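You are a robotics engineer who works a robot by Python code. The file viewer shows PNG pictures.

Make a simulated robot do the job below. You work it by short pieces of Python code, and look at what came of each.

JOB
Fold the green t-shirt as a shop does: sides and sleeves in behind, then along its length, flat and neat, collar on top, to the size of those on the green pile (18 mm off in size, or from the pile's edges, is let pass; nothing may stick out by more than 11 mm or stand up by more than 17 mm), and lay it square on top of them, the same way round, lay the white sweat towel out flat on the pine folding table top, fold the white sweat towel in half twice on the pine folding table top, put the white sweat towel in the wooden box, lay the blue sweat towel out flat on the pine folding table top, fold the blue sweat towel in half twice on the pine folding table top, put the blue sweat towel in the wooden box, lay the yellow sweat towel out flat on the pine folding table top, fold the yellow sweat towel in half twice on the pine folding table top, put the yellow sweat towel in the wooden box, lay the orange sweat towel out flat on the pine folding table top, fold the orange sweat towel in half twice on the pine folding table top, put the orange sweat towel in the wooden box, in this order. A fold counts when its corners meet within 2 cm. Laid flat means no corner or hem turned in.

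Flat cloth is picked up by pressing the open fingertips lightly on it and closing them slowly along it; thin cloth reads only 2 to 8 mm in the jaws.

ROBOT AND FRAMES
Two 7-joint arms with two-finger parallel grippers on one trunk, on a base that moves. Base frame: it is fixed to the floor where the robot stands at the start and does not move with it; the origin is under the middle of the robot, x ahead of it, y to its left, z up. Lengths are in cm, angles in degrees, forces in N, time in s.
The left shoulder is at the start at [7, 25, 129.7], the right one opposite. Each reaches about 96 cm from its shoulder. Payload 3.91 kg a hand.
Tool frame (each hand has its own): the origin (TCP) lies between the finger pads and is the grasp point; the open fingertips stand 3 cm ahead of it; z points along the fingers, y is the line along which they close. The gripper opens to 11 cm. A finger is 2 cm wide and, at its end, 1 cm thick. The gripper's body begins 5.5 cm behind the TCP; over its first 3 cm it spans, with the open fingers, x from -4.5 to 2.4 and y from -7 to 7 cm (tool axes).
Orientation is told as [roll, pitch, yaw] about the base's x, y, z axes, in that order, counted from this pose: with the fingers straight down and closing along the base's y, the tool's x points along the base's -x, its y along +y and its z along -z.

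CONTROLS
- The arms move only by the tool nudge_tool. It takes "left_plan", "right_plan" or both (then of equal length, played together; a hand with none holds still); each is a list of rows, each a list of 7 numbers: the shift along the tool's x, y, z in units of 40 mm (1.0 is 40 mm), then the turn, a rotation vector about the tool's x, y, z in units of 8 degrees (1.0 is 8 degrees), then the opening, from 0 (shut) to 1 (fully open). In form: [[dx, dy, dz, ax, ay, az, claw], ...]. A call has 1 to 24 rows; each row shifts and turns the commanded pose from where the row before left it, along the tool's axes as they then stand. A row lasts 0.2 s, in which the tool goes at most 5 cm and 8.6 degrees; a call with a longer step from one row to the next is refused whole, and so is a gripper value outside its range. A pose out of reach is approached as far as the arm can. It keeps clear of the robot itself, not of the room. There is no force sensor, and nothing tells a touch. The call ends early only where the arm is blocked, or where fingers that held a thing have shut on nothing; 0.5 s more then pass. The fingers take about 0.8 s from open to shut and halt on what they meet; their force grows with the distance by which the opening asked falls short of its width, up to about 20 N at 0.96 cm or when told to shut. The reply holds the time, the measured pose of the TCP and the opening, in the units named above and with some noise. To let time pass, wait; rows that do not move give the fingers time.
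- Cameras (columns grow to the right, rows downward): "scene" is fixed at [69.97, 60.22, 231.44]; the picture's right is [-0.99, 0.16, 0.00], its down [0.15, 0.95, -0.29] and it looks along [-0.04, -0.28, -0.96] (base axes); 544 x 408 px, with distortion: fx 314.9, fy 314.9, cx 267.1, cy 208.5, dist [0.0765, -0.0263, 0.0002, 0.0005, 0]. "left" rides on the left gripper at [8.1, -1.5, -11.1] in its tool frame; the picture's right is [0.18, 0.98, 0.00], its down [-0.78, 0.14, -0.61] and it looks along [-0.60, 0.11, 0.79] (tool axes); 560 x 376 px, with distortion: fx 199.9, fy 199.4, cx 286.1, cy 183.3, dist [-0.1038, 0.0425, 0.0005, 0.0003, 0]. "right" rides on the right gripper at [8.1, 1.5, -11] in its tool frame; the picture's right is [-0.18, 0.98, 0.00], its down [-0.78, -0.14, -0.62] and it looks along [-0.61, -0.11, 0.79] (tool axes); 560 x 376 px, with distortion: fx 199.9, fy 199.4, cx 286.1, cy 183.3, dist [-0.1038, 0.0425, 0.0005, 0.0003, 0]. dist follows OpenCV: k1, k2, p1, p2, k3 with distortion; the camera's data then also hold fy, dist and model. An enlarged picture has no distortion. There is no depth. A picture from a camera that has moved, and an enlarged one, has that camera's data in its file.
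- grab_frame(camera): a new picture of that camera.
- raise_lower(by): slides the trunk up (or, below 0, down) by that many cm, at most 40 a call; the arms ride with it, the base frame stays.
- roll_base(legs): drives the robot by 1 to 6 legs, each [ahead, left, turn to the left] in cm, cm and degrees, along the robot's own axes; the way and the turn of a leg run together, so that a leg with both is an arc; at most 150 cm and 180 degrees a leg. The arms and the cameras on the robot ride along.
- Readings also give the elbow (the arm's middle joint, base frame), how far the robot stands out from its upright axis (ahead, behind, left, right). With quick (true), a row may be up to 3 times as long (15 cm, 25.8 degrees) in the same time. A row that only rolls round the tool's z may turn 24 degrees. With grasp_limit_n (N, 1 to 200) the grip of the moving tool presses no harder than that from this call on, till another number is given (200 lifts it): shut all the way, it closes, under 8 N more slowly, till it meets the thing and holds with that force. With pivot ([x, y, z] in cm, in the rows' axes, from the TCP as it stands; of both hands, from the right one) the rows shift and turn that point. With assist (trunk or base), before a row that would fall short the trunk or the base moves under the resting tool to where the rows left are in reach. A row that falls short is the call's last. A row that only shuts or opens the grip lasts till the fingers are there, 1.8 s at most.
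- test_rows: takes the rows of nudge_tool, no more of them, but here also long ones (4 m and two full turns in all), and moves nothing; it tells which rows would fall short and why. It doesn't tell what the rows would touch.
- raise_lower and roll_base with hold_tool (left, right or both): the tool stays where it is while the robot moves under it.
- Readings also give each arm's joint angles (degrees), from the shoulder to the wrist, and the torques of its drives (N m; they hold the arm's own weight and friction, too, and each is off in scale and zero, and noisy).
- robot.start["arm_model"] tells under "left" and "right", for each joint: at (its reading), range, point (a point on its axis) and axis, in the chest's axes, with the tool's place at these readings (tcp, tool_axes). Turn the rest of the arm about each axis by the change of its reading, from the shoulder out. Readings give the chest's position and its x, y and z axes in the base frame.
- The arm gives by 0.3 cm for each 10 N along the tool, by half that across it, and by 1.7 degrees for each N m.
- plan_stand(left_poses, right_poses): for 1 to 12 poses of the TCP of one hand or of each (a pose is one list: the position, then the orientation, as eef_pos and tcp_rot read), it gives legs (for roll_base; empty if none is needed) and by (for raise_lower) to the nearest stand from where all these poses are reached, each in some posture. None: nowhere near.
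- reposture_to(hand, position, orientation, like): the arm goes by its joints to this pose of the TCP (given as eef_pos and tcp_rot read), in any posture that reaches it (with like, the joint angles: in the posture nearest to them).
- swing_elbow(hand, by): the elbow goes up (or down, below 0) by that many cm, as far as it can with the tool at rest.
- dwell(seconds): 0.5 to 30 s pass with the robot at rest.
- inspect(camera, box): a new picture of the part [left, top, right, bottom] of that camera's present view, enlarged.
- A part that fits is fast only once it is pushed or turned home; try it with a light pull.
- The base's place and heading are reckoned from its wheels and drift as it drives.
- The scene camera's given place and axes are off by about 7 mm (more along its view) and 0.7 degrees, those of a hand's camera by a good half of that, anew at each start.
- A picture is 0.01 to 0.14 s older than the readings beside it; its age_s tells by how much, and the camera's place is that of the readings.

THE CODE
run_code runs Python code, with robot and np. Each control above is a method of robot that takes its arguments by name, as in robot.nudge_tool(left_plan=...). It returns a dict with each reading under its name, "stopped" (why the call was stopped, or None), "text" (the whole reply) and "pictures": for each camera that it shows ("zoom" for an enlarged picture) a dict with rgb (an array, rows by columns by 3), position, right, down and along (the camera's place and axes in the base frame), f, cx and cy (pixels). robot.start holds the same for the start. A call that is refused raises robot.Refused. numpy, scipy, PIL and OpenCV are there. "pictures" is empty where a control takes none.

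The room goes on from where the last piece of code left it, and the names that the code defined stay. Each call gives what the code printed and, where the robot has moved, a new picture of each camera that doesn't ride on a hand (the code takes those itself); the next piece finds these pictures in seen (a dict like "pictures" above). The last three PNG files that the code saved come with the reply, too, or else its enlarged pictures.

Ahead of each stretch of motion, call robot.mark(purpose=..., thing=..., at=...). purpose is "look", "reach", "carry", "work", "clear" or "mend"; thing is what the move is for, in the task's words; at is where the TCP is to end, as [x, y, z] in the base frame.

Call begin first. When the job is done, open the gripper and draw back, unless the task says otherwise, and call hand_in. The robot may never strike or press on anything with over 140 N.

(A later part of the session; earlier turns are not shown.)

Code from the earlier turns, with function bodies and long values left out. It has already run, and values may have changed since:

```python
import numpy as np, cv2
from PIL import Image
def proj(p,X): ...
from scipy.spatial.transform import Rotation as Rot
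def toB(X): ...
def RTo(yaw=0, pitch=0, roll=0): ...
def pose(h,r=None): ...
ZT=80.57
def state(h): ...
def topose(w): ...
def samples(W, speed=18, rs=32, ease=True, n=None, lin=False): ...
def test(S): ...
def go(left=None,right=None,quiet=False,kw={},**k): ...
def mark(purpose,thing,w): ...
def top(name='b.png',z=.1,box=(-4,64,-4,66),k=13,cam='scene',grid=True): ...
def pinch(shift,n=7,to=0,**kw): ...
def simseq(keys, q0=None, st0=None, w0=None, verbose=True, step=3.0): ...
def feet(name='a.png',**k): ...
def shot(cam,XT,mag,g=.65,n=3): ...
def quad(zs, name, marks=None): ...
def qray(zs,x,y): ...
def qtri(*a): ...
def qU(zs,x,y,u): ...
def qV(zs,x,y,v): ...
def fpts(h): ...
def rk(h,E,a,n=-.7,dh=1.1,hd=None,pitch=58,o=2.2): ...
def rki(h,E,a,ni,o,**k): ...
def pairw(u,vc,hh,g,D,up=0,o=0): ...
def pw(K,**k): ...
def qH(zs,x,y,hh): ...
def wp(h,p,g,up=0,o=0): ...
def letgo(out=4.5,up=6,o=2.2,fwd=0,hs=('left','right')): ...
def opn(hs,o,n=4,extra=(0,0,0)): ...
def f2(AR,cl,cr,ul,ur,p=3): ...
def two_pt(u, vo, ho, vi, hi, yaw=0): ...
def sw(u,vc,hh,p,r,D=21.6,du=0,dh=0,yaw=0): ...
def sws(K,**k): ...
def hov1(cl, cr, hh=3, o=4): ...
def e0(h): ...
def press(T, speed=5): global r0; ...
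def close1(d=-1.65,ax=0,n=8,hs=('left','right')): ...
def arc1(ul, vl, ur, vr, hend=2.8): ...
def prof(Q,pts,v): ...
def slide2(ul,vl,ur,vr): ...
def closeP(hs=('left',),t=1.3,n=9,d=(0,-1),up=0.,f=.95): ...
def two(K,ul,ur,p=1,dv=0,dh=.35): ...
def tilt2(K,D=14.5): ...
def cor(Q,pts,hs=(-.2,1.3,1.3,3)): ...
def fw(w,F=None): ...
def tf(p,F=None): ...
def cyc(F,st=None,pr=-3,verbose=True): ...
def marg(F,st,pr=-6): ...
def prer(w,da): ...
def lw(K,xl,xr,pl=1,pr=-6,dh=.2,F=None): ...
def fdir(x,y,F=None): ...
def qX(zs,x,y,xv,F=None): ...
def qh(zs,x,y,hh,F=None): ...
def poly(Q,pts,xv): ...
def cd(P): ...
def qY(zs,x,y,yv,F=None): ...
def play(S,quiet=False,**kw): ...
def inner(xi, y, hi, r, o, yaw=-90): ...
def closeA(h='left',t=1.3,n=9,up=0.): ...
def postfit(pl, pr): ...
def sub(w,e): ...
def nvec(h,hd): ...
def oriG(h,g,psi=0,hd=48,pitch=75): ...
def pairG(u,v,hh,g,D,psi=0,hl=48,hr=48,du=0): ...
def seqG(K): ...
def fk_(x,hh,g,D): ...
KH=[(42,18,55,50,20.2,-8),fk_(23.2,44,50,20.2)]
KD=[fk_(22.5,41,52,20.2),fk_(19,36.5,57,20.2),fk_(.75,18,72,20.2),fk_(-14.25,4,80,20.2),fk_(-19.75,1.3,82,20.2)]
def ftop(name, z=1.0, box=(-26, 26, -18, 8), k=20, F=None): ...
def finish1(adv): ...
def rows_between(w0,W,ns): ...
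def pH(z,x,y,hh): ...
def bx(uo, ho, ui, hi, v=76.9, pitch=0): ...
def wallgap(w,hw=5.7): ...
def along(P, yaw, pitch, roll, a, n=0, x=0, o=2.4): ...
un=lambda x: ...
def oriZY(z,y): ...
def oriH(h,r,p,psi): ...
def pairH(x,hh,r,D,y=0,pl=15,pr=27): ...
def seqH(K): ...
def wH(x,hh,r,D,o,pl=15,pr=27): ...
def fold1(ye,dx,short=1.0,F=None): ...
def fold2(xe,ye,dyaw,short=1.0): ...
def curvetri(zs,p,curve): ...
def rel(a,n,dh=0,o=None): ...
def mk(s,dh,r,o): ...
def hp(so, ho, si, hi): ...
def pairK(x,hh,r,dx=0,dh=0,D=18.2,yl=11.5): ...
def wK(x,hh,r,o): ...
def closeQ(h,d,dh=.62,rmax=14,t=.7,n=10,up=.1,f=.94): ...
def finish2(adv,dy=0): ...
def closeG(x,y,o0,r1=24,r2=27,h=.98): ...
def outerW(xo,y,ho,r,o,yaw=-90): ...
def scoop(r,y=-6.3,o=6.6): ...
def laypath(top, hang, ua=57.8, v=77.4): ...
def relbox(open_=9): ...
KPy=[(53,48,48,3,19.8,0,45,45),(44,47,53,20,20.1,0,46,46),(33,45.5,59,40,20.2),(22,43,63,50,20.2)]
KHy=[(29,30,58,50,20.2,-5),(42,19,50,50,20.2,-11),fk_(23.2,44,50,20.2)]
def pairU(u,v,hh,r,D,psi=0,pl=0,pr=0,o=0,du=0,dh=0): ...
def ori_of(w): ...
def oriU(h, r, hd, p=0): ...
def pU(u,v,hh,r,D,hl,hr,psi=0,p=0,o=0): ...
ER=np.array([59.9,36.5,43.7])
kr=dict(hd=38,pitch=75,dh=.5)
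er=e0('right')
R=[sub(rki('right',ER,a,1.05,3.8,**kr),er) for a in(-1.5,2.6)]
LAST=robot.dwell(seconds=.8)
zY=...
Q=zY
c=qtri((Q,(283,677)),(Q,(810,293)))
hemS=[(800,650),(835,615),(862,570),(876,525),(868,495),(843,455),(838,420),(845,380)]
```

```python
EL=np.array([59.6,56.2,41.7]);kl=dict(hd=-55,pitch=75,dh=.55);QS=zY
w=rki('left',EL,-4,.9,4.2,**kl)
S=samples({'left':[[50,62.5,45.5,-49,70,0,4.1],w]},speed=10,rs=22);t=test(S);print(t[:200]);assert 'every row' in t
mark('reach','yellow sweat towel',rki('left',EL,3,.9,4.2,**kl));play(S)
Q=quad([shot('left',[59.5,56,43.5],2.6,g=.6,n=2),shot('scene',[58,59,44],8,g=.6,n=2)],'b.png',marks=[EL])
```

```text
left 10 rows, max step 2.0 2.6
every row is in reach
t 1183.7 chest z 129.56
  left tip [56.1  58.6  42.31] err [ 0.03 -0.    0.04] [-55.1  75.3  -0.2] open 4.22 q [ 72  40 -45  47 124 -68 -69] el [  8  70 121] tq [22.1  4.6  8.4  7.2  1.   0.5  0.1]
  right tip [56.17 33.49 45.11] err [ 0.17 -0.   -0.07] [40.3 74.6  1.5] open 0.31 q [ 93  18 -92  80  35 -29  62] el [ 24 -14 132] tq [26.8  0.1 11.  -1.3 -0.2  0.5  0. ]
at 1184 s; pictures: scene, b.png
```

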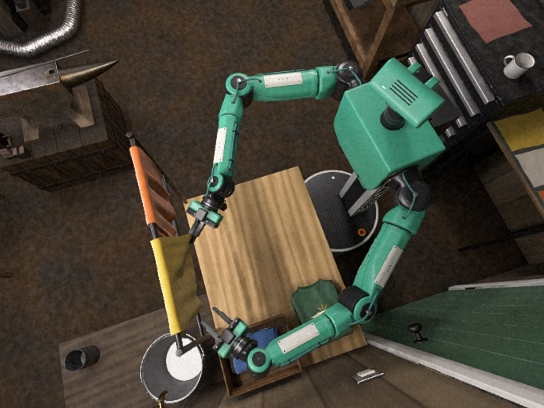

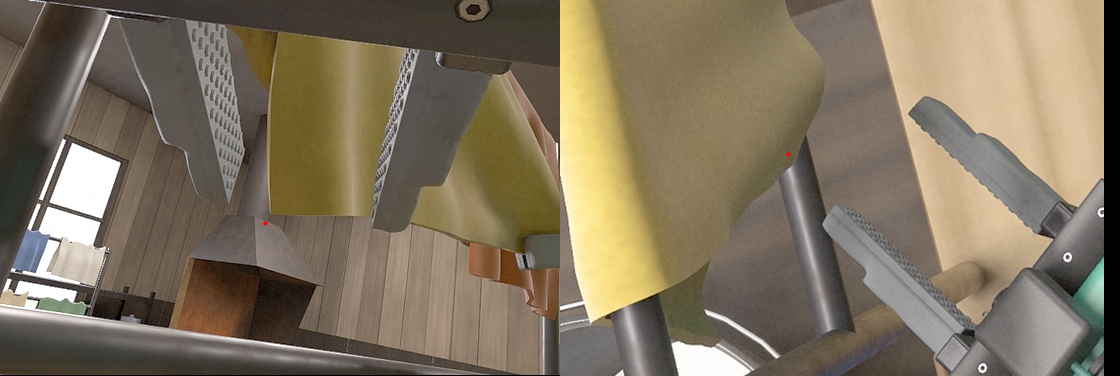

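```python
import inspect as _ins
print(qtri((QS,(283,677)),(Q,(270,214))))
print(state('left'),state('right'))
print(KD,KH,KPy,KHy)
```

```text
(array([58.99, 56.66, 41.92]), array([0.04, 0.04]))
[ 56.08  58.62  42.25 -55.    75.     0.     4.2 ] [56.  33.5 45.2 42.  75.   0.   0. ]
[(np.float64(48.73333109150404), np.float64(15.676571485193284), 41, 52, 20.2, -15), (np.float64(45.352590699492296), np.float64(16.582438143052105), 36.5, 57, 20.2, -15), (np.float64(27.7244443697168), np.float64(21.30588571617311), 18, 72, 20.2, -15), (np.float64(13.235556975380776), np.float64(25.18817139271092), 4, 80, 20.2, -15), (np.float64(7.922964930790901), np.float64(26.611676140774783), 1.3, 82, 20.2, -15)] [(42, 18, 55, 50, 20.2, -8), (np.float64(49.40947916990638), np.float64(15.495398153621519), 44, 50, 20.2, -15)] [(53, 48, 48, 3, 19.8, 0, 45, 45), (44, 47, 53, 20, 20.1, 0, 46, 46), (33, 45.5, 59, 40, 20.2), (22, 43, 63, 50, 20.2)] [(29, 30, 58, 50, 20.2, -5), (42, 19, 50, 50, 20.2, -11), (np.float64(49.40947916990638), np.float64(15.495398153621519), 44, 50, 20.2, -15)]
at 1184 s; pictures: none, as the robot has not moved
```

```python
EL=np.array([59.0,56.66,41.92])
z1=shot('left',EL,2.0);z2=shot('left',EL,4.0);z3=shot('right',EL,3);z4=shot('scene',EL,5)
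Q=quad([z1,z2,z3,z4],'a.png',marks=[EL,[57.5,53.4,42]])
print(kl,e0('left'),e0('right'))
```

```text
{'hd': -55, 'pitch': 75, 'dh': 0.55} [ 0.03 -0.    0.04] [ 0.17 -0.   -0.07]
at 1184 s; pictures: a.png
```

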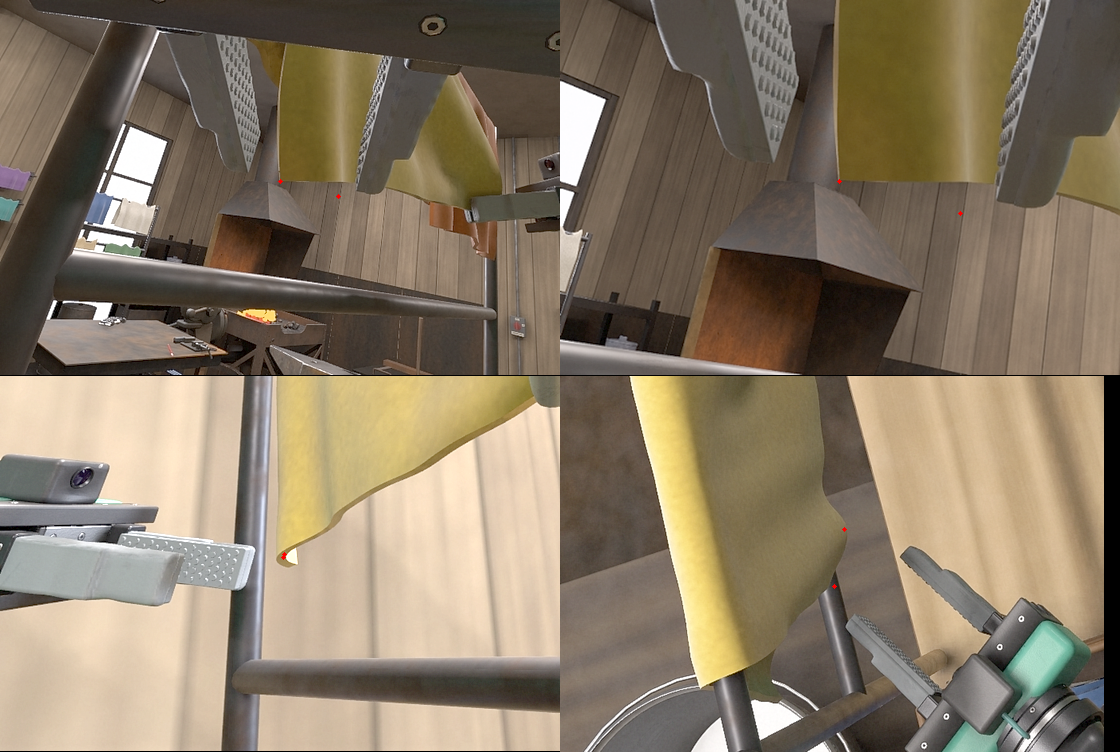

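```python
kl=dict(hd=-55,pitch=75,dh=.65)
w1=rki('left',EL,-1.0,.9,4.2,**kl);w2=rki('left',EL,2.6,.9,4.2,**kl)
mark('reach','yellow sweat towel',w2)
play(samples({'left':[w1,w2]},speed=8))
print(state('left'),e0('left'))
w=state('left')
z1=shot('left',EL,2.0);z2=shot('left',EL,4.0);z3=shot('right',EL,5);z4=shot('scene',EL,6)
Q=quad([z1,z2,z3,z4],'a.png',marks=[EL])
```

```text
t 1185.4 chest z 129.55
  left tip [59.31 53.63 42.63] err [ 0.05 -0.02  0.04] [-55.   75.3  -0.3] open 4.22 q [ 74  34 -45  44 121 -66 -68] el [ 11  66 122] tq [23.8  3.3  7.4  7.3  0.8  0.6  0. ]
  right tip [56.21 33.49 45.09] err [ 0.2   0.   -0.09] [40.2 74.6  1.5] open 0.31 q [ 93  18 -92  80  35 -30  62] el [ 24 -14 132] tq [26.7 -0.3 11.4 -1.  -0.3  0.5  0. ]
[ 59.26  53.67  42.57 -55.    75.     0.     4.2 ] [ 0.05 -0.02  0.04]
at 1186 s; pictures: scene, a.png
```

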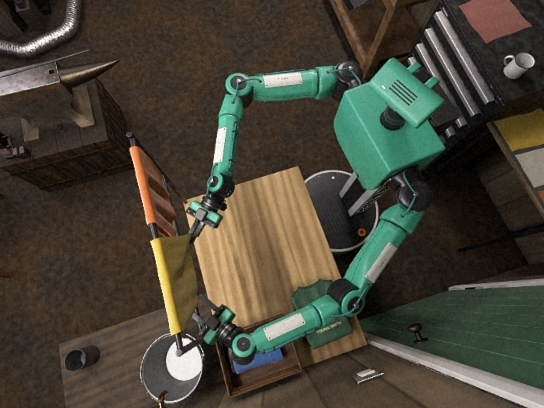

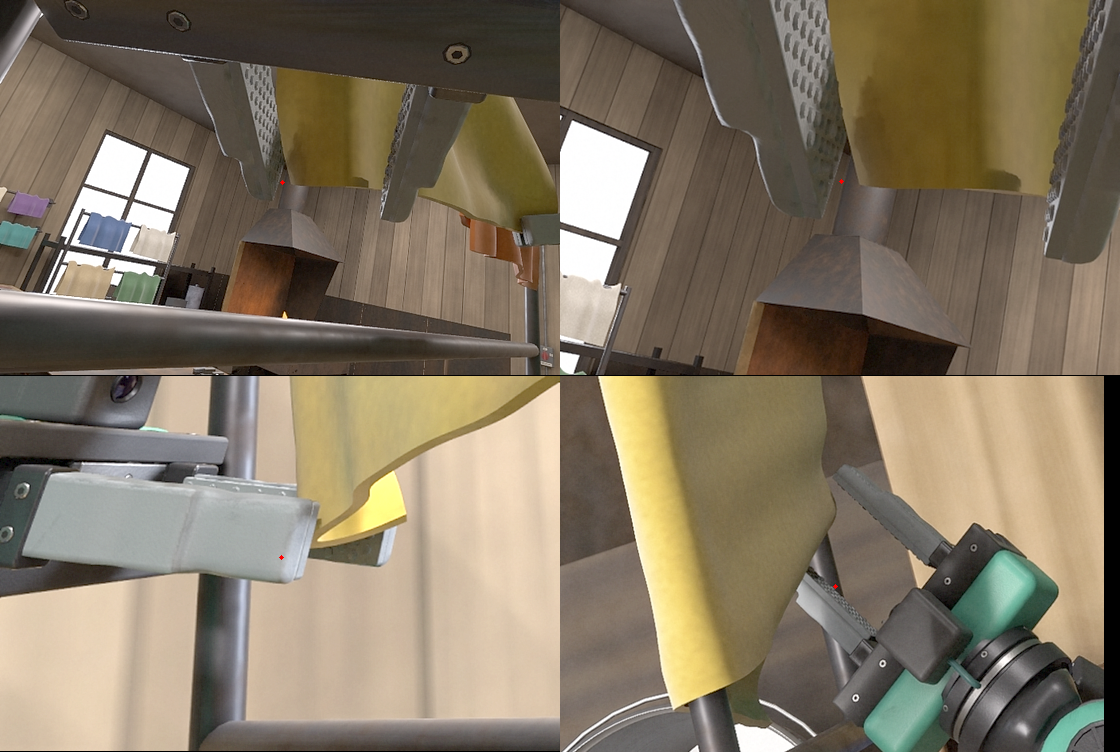

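```python
X=[60.3,54.3,42.6]
z1=shot('left',X,3.0);z2=shot('right',X,6,n=5);z3=shot('right',[59,50,47],2.2);z4=shot('scene',X,12,n=6)
Q=quad([z1,z2,z3,z4],'a.png')
```

```text
at 1186 s; pictures: a.png
```

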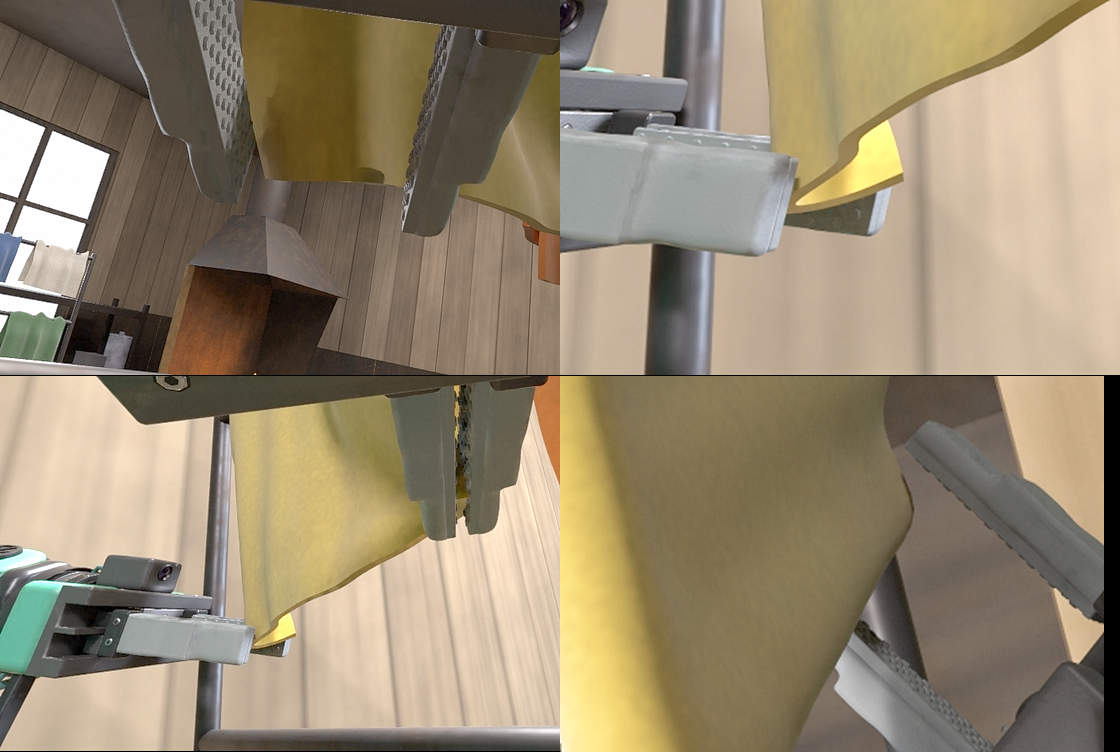

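```python
w=state('left');w[6]=7.0
mark('mend','yellow sweat towel',w)
play({'left':np.array([np.r_[w[:6],5.6],w])})
X=[59.8,55.3,42.6]
z1=shot('left',X,3.0);z2=shot('right',X,6,n=5);z3=shot('right',[59,50,47],2.2);z4=shot('scene',X,12,n=6)
Q=quad([z1,z2,z3,z4],'a.png',marks=[EL])
```

```text
t 1186.2 chest z 129.55
  left tip [59.28 53.66 42.63] err [0.03 0.   0.04] [-54.5  75.3  -0.9] open 7.02 q [ 74  34 -45  44 121 -66 -67] el [ 11  66 122] tq [23.4  2.7  7.8  7.   0.9  0.6  0. ]
  right tip [56.22 33.47 45.09] err [ 0.22 -0.02 -0.09] [40.2 74.6  1.5] open 0.31 q [ 93  18 -92  80  35 -29  62] el [ 24 -14 132] tq [26.2  0.4 11.3 -0.8 -0.3  0.5  0. ]
at 1187 s; pictures: scene, a.png
```

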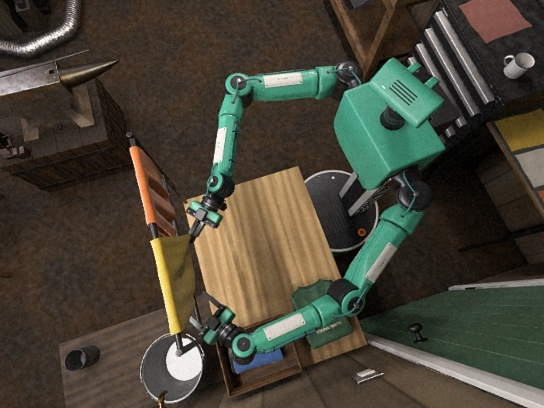

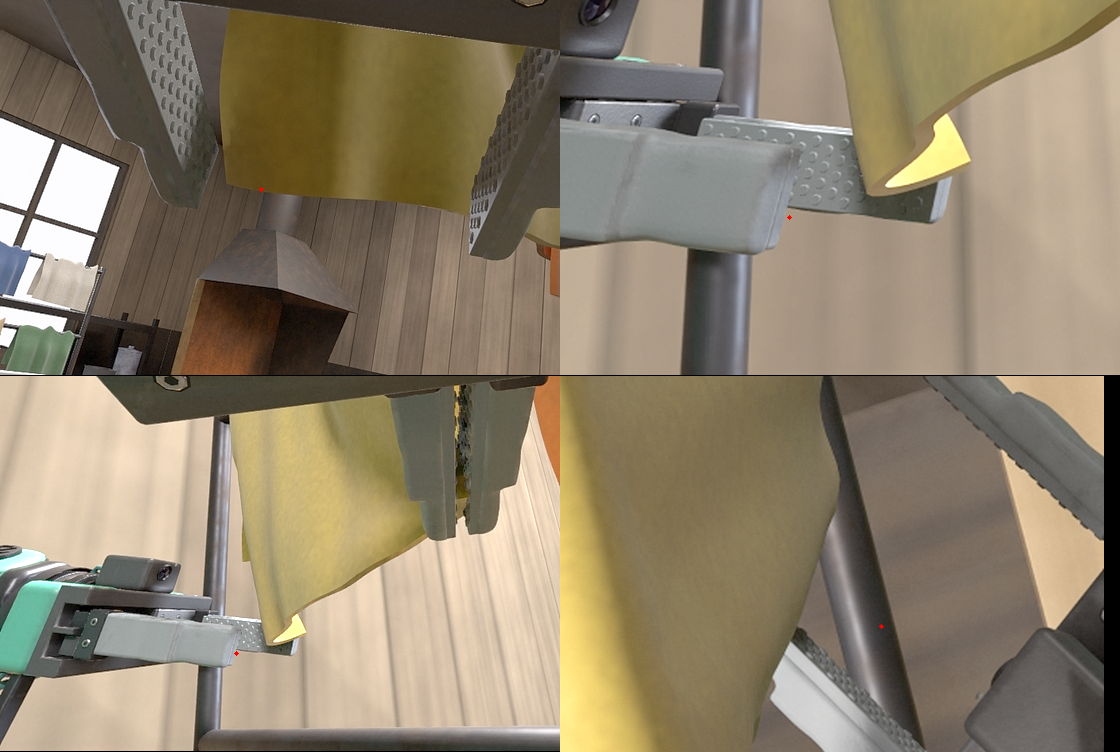

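```python
w=state('left');av=np.array([np.cos(np.radians(-55)),np.sin(np.radians(-55)),0])
w2=w.copy();w2[:3]+=-4.2*av
mark('mend','yellow sweat towel',w2)
play(samples({'left':[w2]},speed=7))
X=[59.3,56,42.4]
z1=shot('left',X,3.0);z2=shot('right',X,6,n=5);z3=shot('right',[59,50,47],2.2);z4=shot('scene',X,12,n=6)
Q=quad([z1,z2,z3,z4],'a.png',marks=[EL])
```

```text
t 1188.4 chest z 129.5
  left tip [56.85 57.09 42.68] err [ 0.   -0.01  0.09] [-54.5  75.3  -0.8] open 7.02 q [ 73  38 -46  48 124 -67 -68] el [  8  69 121] tq [22.8  3.   8.2  6.2  0.8  0.5  0. ]
  right tip [56.22 33.47 45.09] err [ 0.22 -0.02 -0.09] [40.2 74.6  1.5] open 0.31 q [ 93  18 -92  80  35 -29  62] el [ 24 -14 132] tq [26.2  0.5 11.2 -0.8 -0.3  0.5  0. ]
at 1189 s; pictures: scene, a.png
```

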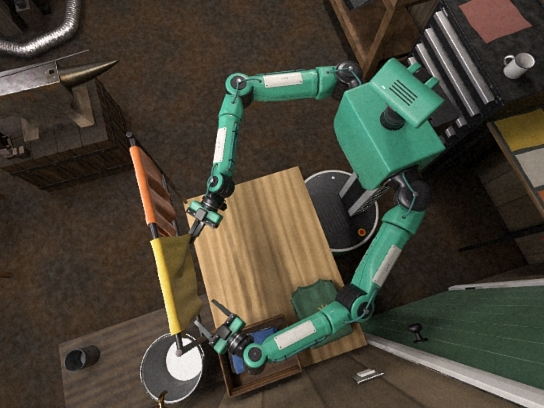

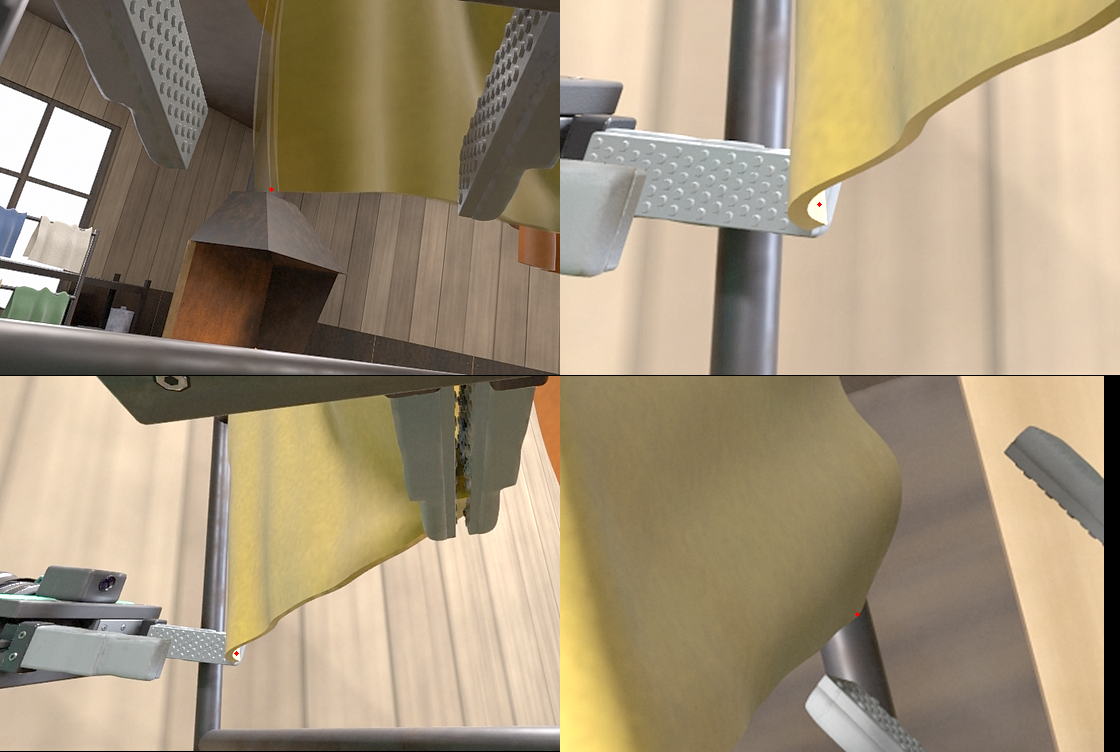

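```python
X=[59.3,56,42.4]
z1=shot('left',X,3.0);z2=shot('right',X,6,n=4);z4=shot('scene',X,12,n=6);z3=shot('left',X,3.0,n=1)
Q=quad([z1,z2,z3,z4],'a.png',marks=[EL])
```

```text
at 1189 s; pictures: a.png
```

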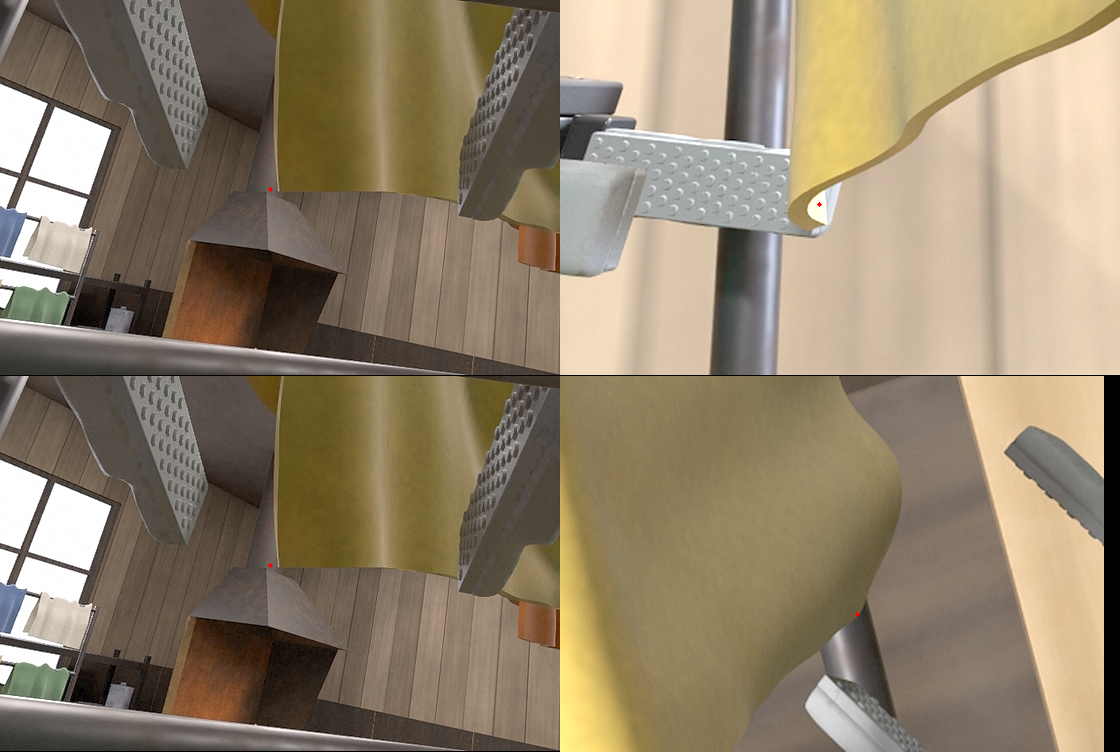

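```python
print(qtri((Q,(277,191)),(Q,(826,225))))
print(qtri((Q,(277,191)),(Q,(826,225)),(QS,(283,677))))
# where does the right camera see the left far fingertip compared with told?
w=state('left');P,A=topose(w)[:2];print(P,A)
tipf=np.array(w[:3])+A[:,1]*3.5
print(tipf,proj(Q[1],toB([tipf[0],tipf[1],ZT+tipf[2]])))
for s in(-1,1):
    t=tipf+A[:,0]*s;print(t,proj(Q[1],toB([t[0],t[1],ZT+t[2]]))+[560,0],proj(Q[0],toB([t[0],t[1],ZT+t[2]])))
```

```text
(array([59.01, 56.38, 41.65]), array([0.29, 0.29]))
(array([59.07, 56.45, 41.72]), array([0.25, 0.35, 0.17]))
[ 55.19  59.48 123.92] [[-0.15  0.82  0.55]
 [ 0.21  0.57 -0.79]
 [-0.97  0.   -0.26]]
[59.72 59.12 42.57] [[243.64 184.32]]
[59.87 58.91 43.54] [[813.22 146.6 ]] [[211.52 114.74]]
[59.57 59.33 41.6 ] [[793.83 222.93]] [[189.93 173.06]]
at 1189 s; pictures: none, as the robot has not moved
```

```python
print(qtri((Q,(277,191)),(Q,(797,212))))
print(qtri((Q,(277,191)),(Q,(797,212)),(QS,(283,677))))
print(qtri((Q,(277,191)),(QS,(283,677))))
z2=shot('right',[59.6,58,42.3],6,n=5)
im=cv2.resize(np.ascontiguousarray(z2['show']),None,fx=2,fy=2,interpolation=cv2.INTER_CUBIC)
for s in(-1,1):
    for aa in(0,-3):
        t=tipf+A[:,0]*s+A[:,2]*aa
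        print(t)
Tm=Rot.from_euler('z',-8.06,degrees=True).as_matrix();AT=RTo(*w[3:6])
for s in(-1,1):
    for aa in(0,-3):
        t=np.array(w[:3])+AT[:,1]*3.5+AT[:,0]*s+AT[:,2]*aa;q=proj(z2,toB([t[0],t[1],ZT+t[2]]))[0];print(t.round(2),q);cv2.circle(im,(int(q[0]*2),int(q[1]*2)),3,(255,0,0),-1)
Image.fromarray(im).save('a.png');Z2=z2
```

```text
(array([58.53, 56.85, 41.82]), array([0.01, 0.01]))
(array([58.56, 56.86, 41.88]), array([0.07, 0.06, 0.12]))
(array([58.77, 56.69, 41.91]), array([0.08, 0.08]))
[59.87 58.91 43.54]
[58.21 61.28 44.31]
[59.57 59.33 41.6 ]
[57.91 61.7  42.38]
[59.87 58.91 43.54] [275.94 138.72]
[58.21 61.28 44.31] [181.69 129.58]
[59.57 59.33 41.6 ] [256.85 213.89]
[57.91 61.7  42.38] [160.55 203.82]
at 1189 s; pictures: a.png
```

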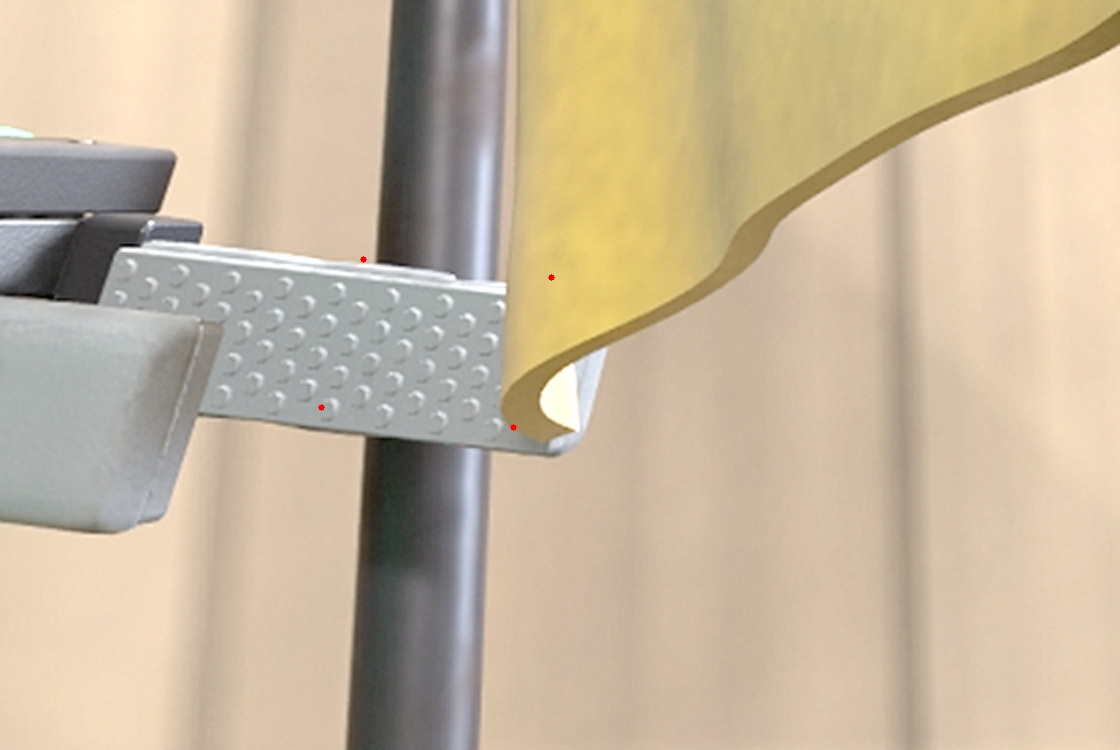

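```python
EL=np.array([58.7,56.75,41.85]);kl=dict(hd=-55,pitch=75,dh=.6)
w2=rk('left',EL,3.2,n=-1.45,o=7.0,**kl)
mark('reach','yellow sweat towel',w2)
play(samples({'left':[w2]},speed=7))
X=[59.3,55.5,42.4]
z1=shot('left',X,3.0,n=1);z2=shot('right',X,6,n=4);z4=shot('scene',X,12,n=6);z3=shot('left',X,3.0,n=2)
Q=quad([z1,z2,z3,z4],'a.png',marks=[EL])
```

```text
t 1190.6 chest z 129.5
  left tip [59.33 53.26 42.57] err [-0.   -0.02  0.1 ] [-54.5  75.3  -0.9] open 7.02 q [ 74  34 -46  45 122 -65 -67] el [ 11  66 122] tq [23.9  2.7  7.3  6.8  0.8  0.5  0. ]
  right tip [56.21 33.49 45.09] err [ 0.2   0.   -0.09] [40.2 74.6  1.5] open 0.31 q [ 93  18 -92  80  35 -30  62] el [ 24 -14 132] tq [26.5 -0.4 10.9 -1.  -0.2  0.6  0. ]
at 1191 s; pictures: scene, a.png
```

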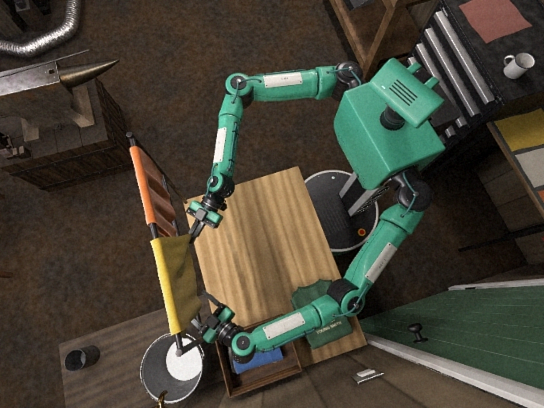

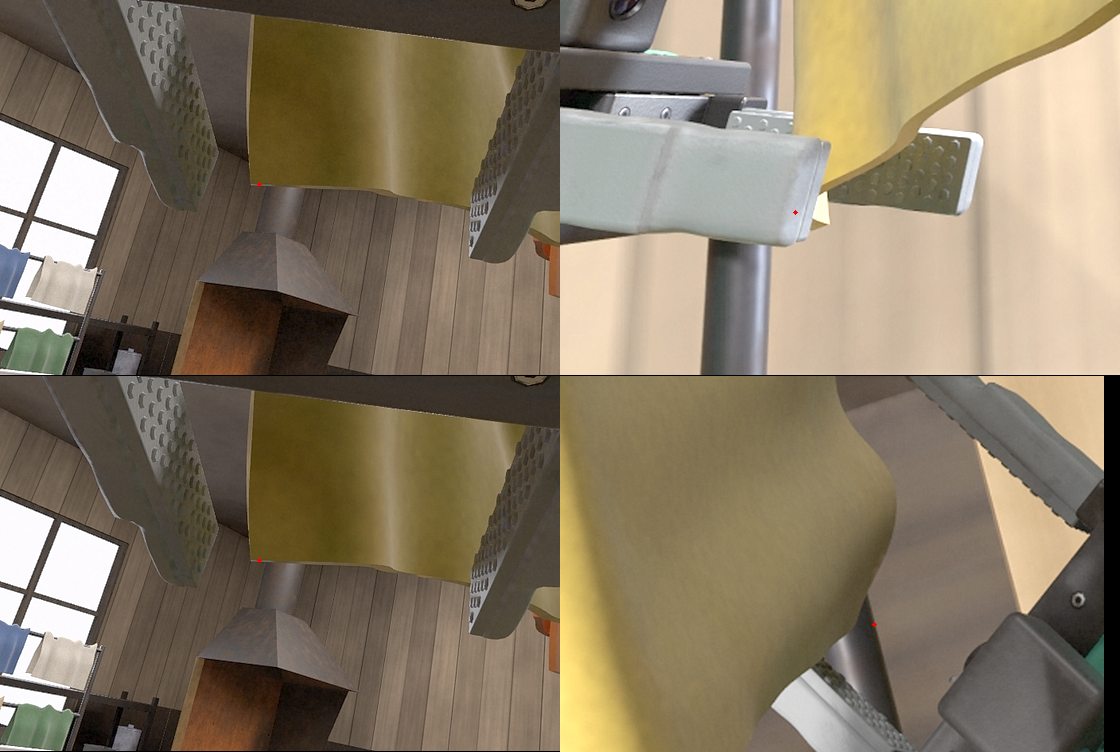

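```python
def anW(a,nf,nn,dh=.6): return rk('left',EL,a,n=(nf+nn)/2,o=max(nf-nn,0),hd=-55,pitch=75,dh=dh)
S=np.array([anW(*k) for k in [(3.2,1.0,-4.4),(3.2,.2,-4.0),(2.9,-.3,-3.8),(2.4,-.8,-3.7),(1.95,-1.35,-3.6),(1.6,-1.9,-3.55)]])
mark('reach','yellow sweat towel',S[-1])
play({'left':S})
X=list(S[-1][:3]+[-.8,1.2,0])
z1=shot('left',X,4.0,n=1);z2=shot('right',X,6,n=4);z4=shot('scene',X,12,n=6);z3=shot('left',X,6.0,n=2)
Q=quad([z1,z2,z3,z4],'a.png')
```

```text
t 1192.2 chest z 129.5
  left tip [57.34 53.85 42.54] err [-0.04 -0.01  0.08] [-54.2  75.1  -1.1] open 1.61 q [ 72  37 -45  51 121 -64 -64] el [  9  68 121] tq [22.9  4.7  8.9  6.5  0.9  0.6  0. ]
  right tip [56.21 33.48 45.09] err [ 0.21 -0.01 -0.09] [40.2 74.6  1.5] open 0.31 q [ 93  18 -92  80  35 -29  62] el [ 24 -14 132] tq [26.6  0.5 10.9 -1.1 -0.2  0.5  0. ]
at 1192 s; pictures: scene, a.png
```

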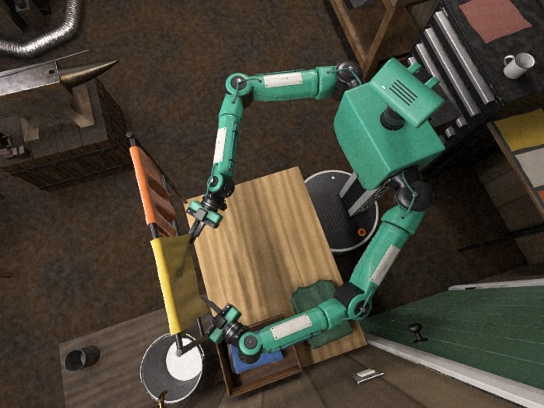

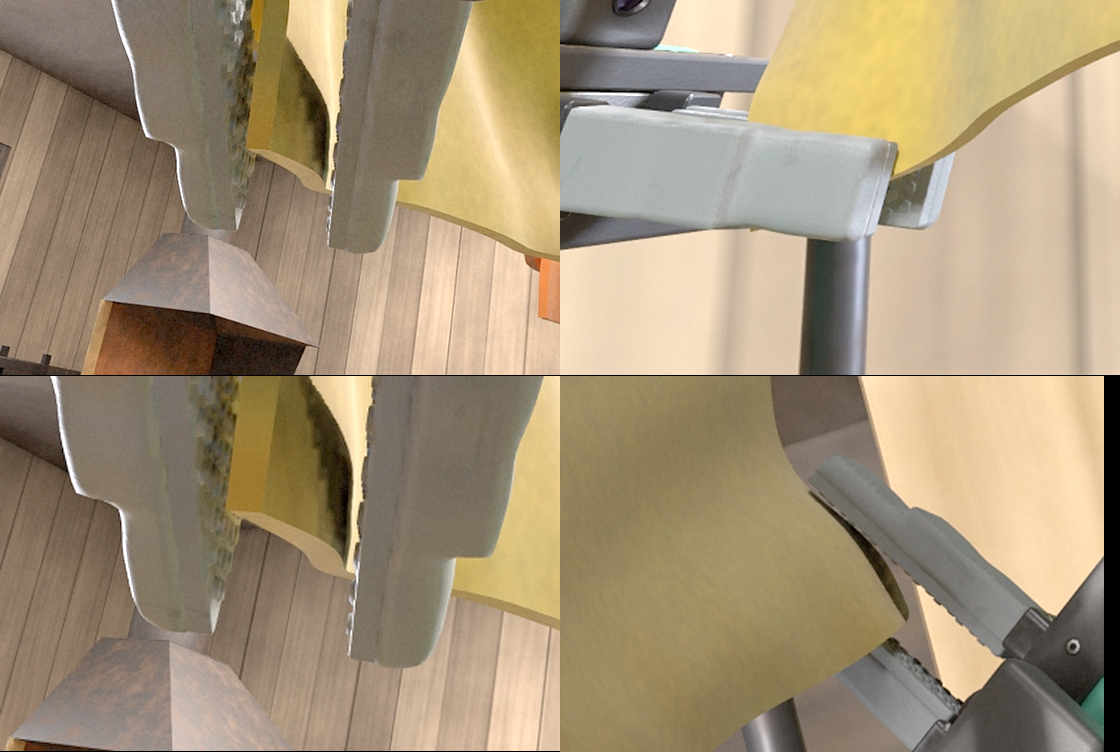

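```python
S=np.array([anW(*k) for k in [(1.45,-2.3,-3.45),(1.35,-2.75,-3.35),(1.3,-3.2,-3.2),(1.3,-3.2,-3.2)]])
play({'left':S})
X=list(S[-1][:3]+[-.8,1.2,0])
z1=shot('left',X,4.0,n=2);z2=shot('right',X,6,n=4);z4=shot('scene',X,12,n=6);z3=shot('scene',[58,42,50],4,n=3)
Q=quad([z1,z2,z3,z4],'a.png')
print(pose('left'),pose('right'))
```

```text
t 1193.1 chest z 129.5
  left tip [56.83 53.83 42.53] err [ 0.02 -0.    0.05] [-55.   75.5  -0.4] open 0.33 q [ 71  38 -45  53 122 -63 -64] el [  8  69 120] tq [22.2  4.2  8.8  6.3  0.8  0.6  0.1]
  right tip [56.21 33.48 45.09] err [ 0.21 -0.01 -0.09] [40.2 74.6  1.5] open 0.31 q [ 93  18 -92  80  35 -29  62] el [ 24 -14 132] tq [26.8 -0.1 11.6 -0.9 -0.3  0.5  0. ]
(array([ 55.18,  56.22, 123.85]), array([[-0.14,  0.82,  0.55],
       [ 0.2 ,  0.57, -0.8 ],
       [-0.97, -0.  , -0.25]])) (array([ 54.06,  31.55, 126.46]), array([[-0.2 , -0.67,  0.72],
       [-0.17,  0.75,  0.64],
       [-0.96,  0.01, -0.27]]))
at 1193 s; pictures: scene, a.png
```

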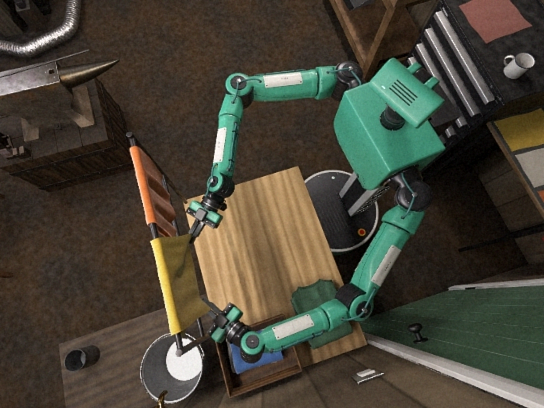

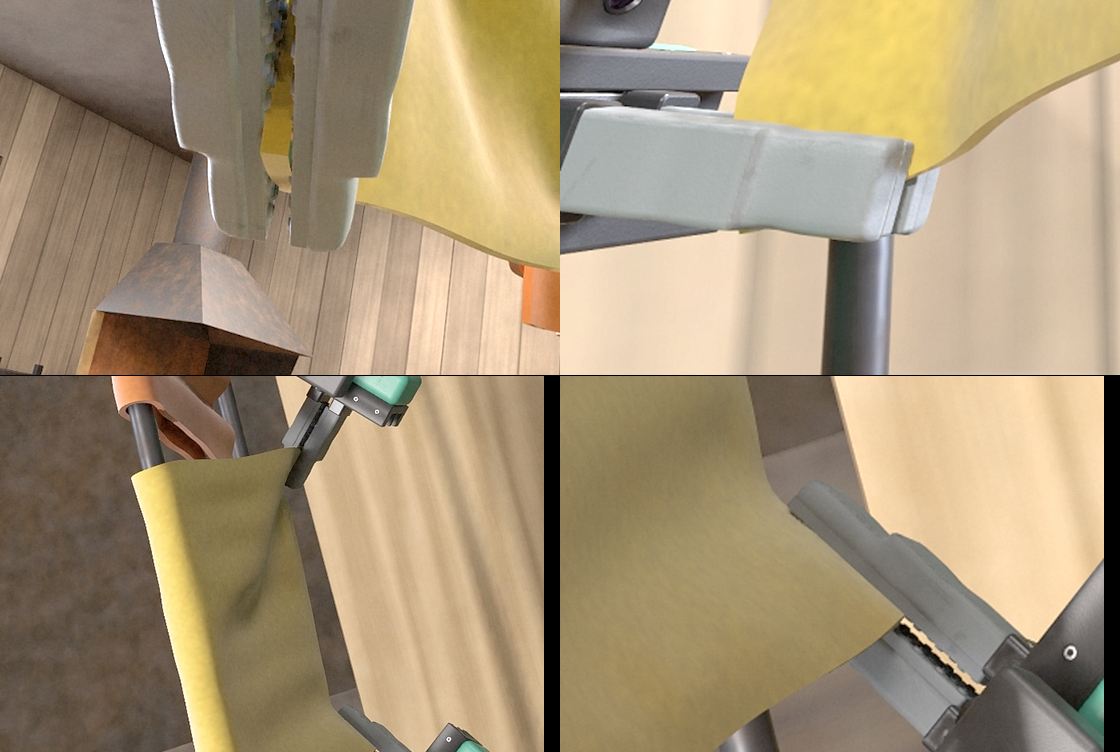

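```python
KPy=[(53,44.5,48,3,20.2,0,50,44),(44,45,53,20,20.2,0,48,46),(33,45,59,40,20.2),(22,43,63,50,20.2)]
L,R=seqG(KPy+KHy);print(L.round(1));print(R.round(1))
```

```text
[[ 53.   54.6  48.  -42.5  72.9  -7.8   0. ]
 [ 44.   55.1  53.  -21.3  58.  -28.7   0. ]
 [ 33.   55.1  59.  -14.3  38.9 -37.9   0. ]
 [ 22.   53.1  63.  -12.7  29.2 -40.7   0. ]
 [ 29.9  40.1  58.  -17.7  29.2 -40.7   0. ]
 [ 43.9  28.9  50.  -23.7  29.2 -40.7   0. ]
 [ 52.   25.3  44.  -27.7  29.2 -40.7   0. ]]
[[53.  34.4 48.  37.2 72.7  7.   0. ]
 [44.  34.9 53.  20.4 57.8 27.5  0. ]
 [33.  34.9 59.  14.3 38.9 37.9  0. ]
 [22.  32.9 63.  12.7 29.2 40.7  0. ]
 [28.1 19.9 58.   7.7 29.2 40.7  0. ]
 [40.1  9.1 50.   1.7 29.2 40.7  0. ]
 [46.8  5.7 44.  -2.3 29.2 40.7  0. ]]
at 1193 s; pictures: none, as the robot has not moved
```

```python
q,worst=simseq([(str(i),l,r,None) for i,(l,r) in enumerate(zip(L,R))])
assert worst<.5
L1,R1=seqG(KPy)
mark('carry','yellow sweat towel',L1[-1])
play(samples({'left':L1,'right':R1},speed=16))
z=shot('scene',[35,40,40],2.2,n=1);Image.fromarray(z['show']).save('a.png')
```

```text
0        err  0.0 gap  51 Lelv  72 L [ 73  46 -47  66 118 -59 -48] [  5  72 122] R [ 97  18 -93  83  43 -31  60] [ 24 -15 134]
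1        err  0.0 gap  51 Lelv  76 L [ 80  56 -52  79 117 -68 -22] [  0  76 127] R [107  20 -91  91  71 -40  57] [ 22 -16 141]
2        err  0.0 gap  51 Lelv  78 L [ 90  61 -53  86 123 -87   1] [ -3  78 131] R [113  21 -83  96  94 -53  61] [ 21 -17 145]
3        err  0.0 gap  52 Lelv  80 L [ 96  67 -51  97 131 -94  18] [ -7  80 133] R [119  23 -78 105 104 -59  74] [ 18 -19 148]
4        err  0.0 gap  52 Lelv  79 L [ 93  52 -57  97 123 -83  20] [  3  75 132] R [113  42 -79 113 104 -59  65] [ 15 -30 142]
5        err  0.0 gap  52 Lelv  73 L [ 89  29 -64  72 116 -80   5] [ 14  63 130] R [102  52 -82 105 104 -56  47] [ 13 -35 135]
6        err  0.0 gap  52 Lelv  61 L [ 88  14 -65  46 115 -83 -12] [ 18  54 129] R [ 96  52 -84  96 102 -52  40] [ 14 -35 132]
t 1197.4 chest z 129.49
  left tip [21.91 53.31 63.  ] err [-0.09  0.22 -0.01] [-13.   29.6 -40.9] open 0.31 q [ 96  68 -51  97 132 -93  18] el [ -8  80 133] tq [13.3 -0.8  9.4 -1.   0.3  1.   0.2]
  right tip [22.3  33.03 63.05] err [0.3  0.14 0.07] [12.6 29.  40.5] open 0.29 q [120  24 -79 105 106 -58  73] el [ 18 -19 149] tq [19.6  1.   9.3 -5.4 -0.2  0.7  0.1]
at 1198 s; pictures: scene, a.png
```

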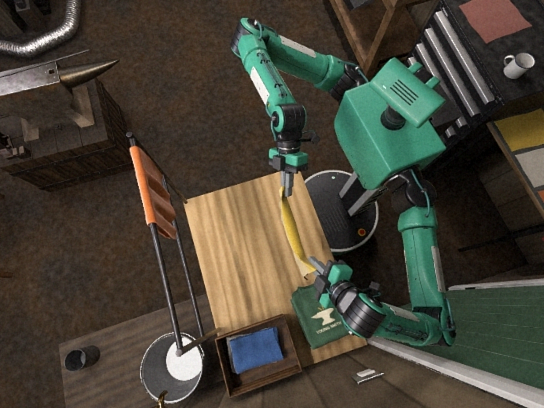

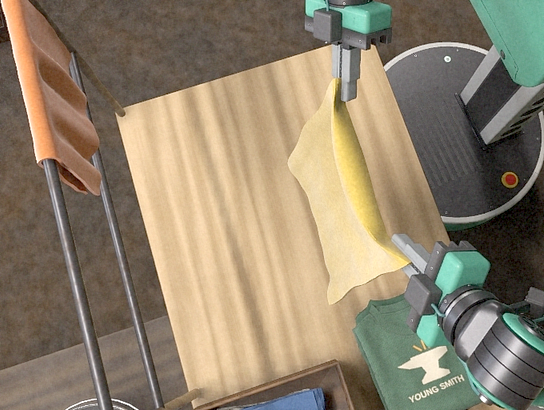

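```python
L1,R1=seqG(KHy)
mark('carry','yellow sweat towel',L1[-1])
play(samples({'left':L1,'right':R1},speed=16))
robot.dwell(seconds=1.5)
z1=shot('scene',[49,15,20],4,n=1);z2=shot('left',[49,15,15],1.3,n=1);z3=shot('right',[49,15,15],1.3,n=1);z4=shot('scene',[49,15,20],4,n=1)
Q=quad([z1,z2,z3,z4],'a.png')
```

```text
t 1202.8 chest z 129.51
  left tip [51.86 25.29 44.1 ] err [-0.16  0.05  0.1 ] [-27.8  29.4 -40.9] open 0.31 q [ 88  16 -65  49 115 -83 -11] el [ 17  55 129] tq [24.8 -0.3  8.8  4.2  0.8  0.5  0.1]
  right tip [46.86  5.8  43.98] err [ 0.09  0.05 -0.01] [-2.3 28.8 40.9] open 0.29 q [ 97  52 -86  97 103 -52  40] el [ 13 -35 133] tq [21.2 -1.2 11.6 -0.7  0.2  0.8  0. ]
at 1205 s; pictures: scene, a.png
```

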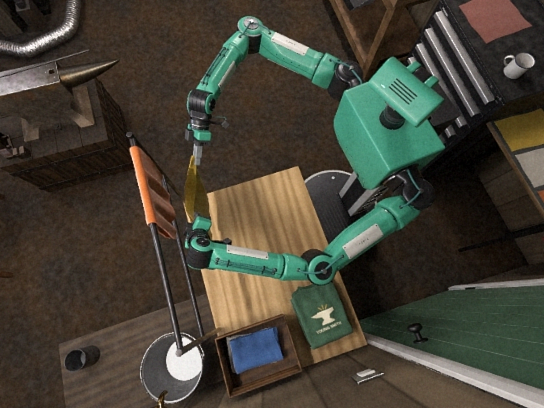

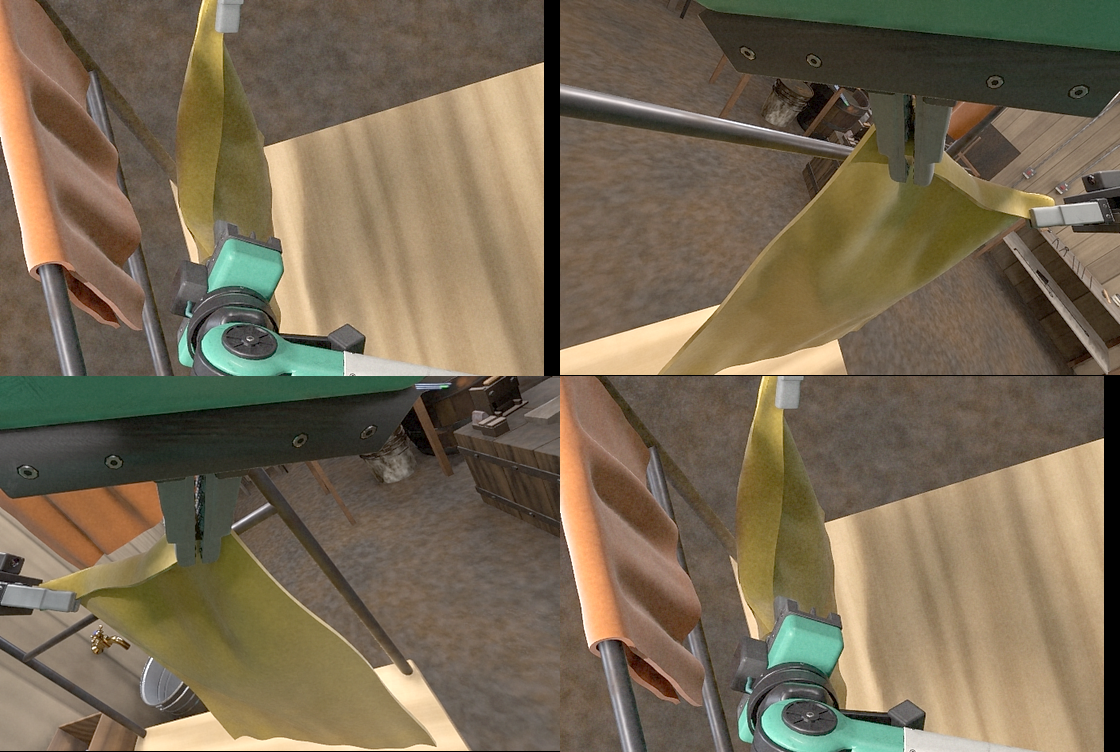

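```python
L1,R1=seqG(KD)
mark('carry','yellow sweat towel',L1[-1])
play(samples({'left':L1,'right':R1},speed=15))
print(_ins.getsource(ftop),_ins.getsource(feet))
ftop(z=0,box=(-26,26,-18,18))
```

```text
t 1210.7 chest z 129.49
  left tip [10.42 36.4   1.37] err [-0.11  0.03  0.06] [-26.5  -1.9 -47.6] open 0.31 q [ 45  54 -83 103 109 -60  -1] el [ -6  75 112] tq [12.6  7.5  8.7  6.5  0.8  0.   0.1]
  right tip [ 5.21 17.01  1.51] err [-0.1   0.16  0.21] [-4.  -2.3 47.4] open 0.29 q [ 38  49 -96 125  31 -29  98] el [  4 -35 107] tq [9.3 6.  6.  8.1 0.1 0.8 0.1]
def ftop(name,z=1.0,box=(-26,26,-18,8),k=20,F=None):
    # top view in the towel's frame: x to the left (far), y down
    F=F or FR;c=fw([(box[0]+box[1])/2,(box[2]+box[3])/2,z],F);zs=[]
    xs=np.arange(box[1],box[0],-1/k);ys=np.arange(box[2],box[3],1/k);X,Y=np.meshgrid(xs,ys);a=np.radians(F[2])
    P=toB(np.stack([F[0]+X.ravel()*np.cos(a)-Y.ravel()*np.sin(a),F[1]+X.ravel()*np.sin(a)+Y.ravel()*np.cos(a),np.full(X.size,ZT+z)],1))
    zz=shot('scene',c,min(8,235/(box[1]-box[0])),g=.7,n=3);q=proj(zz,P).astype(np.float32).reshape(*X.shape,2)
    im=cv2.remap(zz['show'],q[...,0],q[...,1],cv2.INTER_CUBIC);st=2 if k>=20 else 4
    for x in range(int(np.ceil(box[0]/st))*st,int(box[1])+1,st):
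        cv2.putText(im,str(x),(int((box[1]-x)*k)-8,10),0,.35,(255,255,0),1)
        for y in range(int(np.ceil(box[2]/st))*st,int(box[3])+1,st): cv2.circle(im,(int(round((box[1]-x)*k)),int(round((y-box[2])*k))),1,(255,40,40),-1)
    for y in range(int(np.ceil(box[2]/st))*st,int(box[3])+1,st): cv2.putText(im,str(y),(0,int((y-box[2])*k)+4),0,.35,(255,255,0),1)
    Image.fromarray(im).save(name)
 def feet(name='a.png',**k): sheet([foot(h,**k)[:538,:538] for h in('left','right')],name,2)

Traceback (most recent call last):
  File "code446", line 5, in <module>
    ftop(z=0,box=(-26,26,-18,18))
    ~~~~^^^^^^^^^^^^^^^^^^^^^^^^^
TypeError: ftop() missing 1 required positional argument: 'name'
at 1211 s; pictures: scene
```

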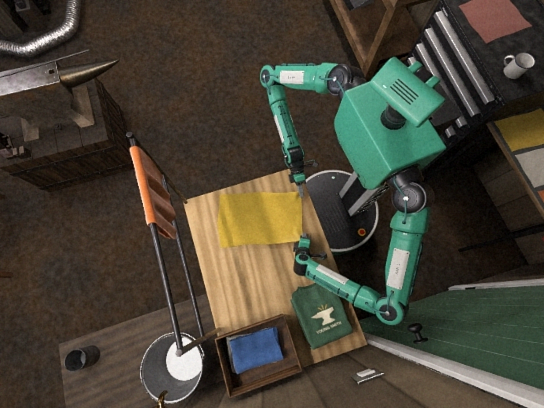

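```python
ftop('a.png',z=0,box=(-26,26,-18,18))
```

```text
at 1211 s; pictures: a.png
```

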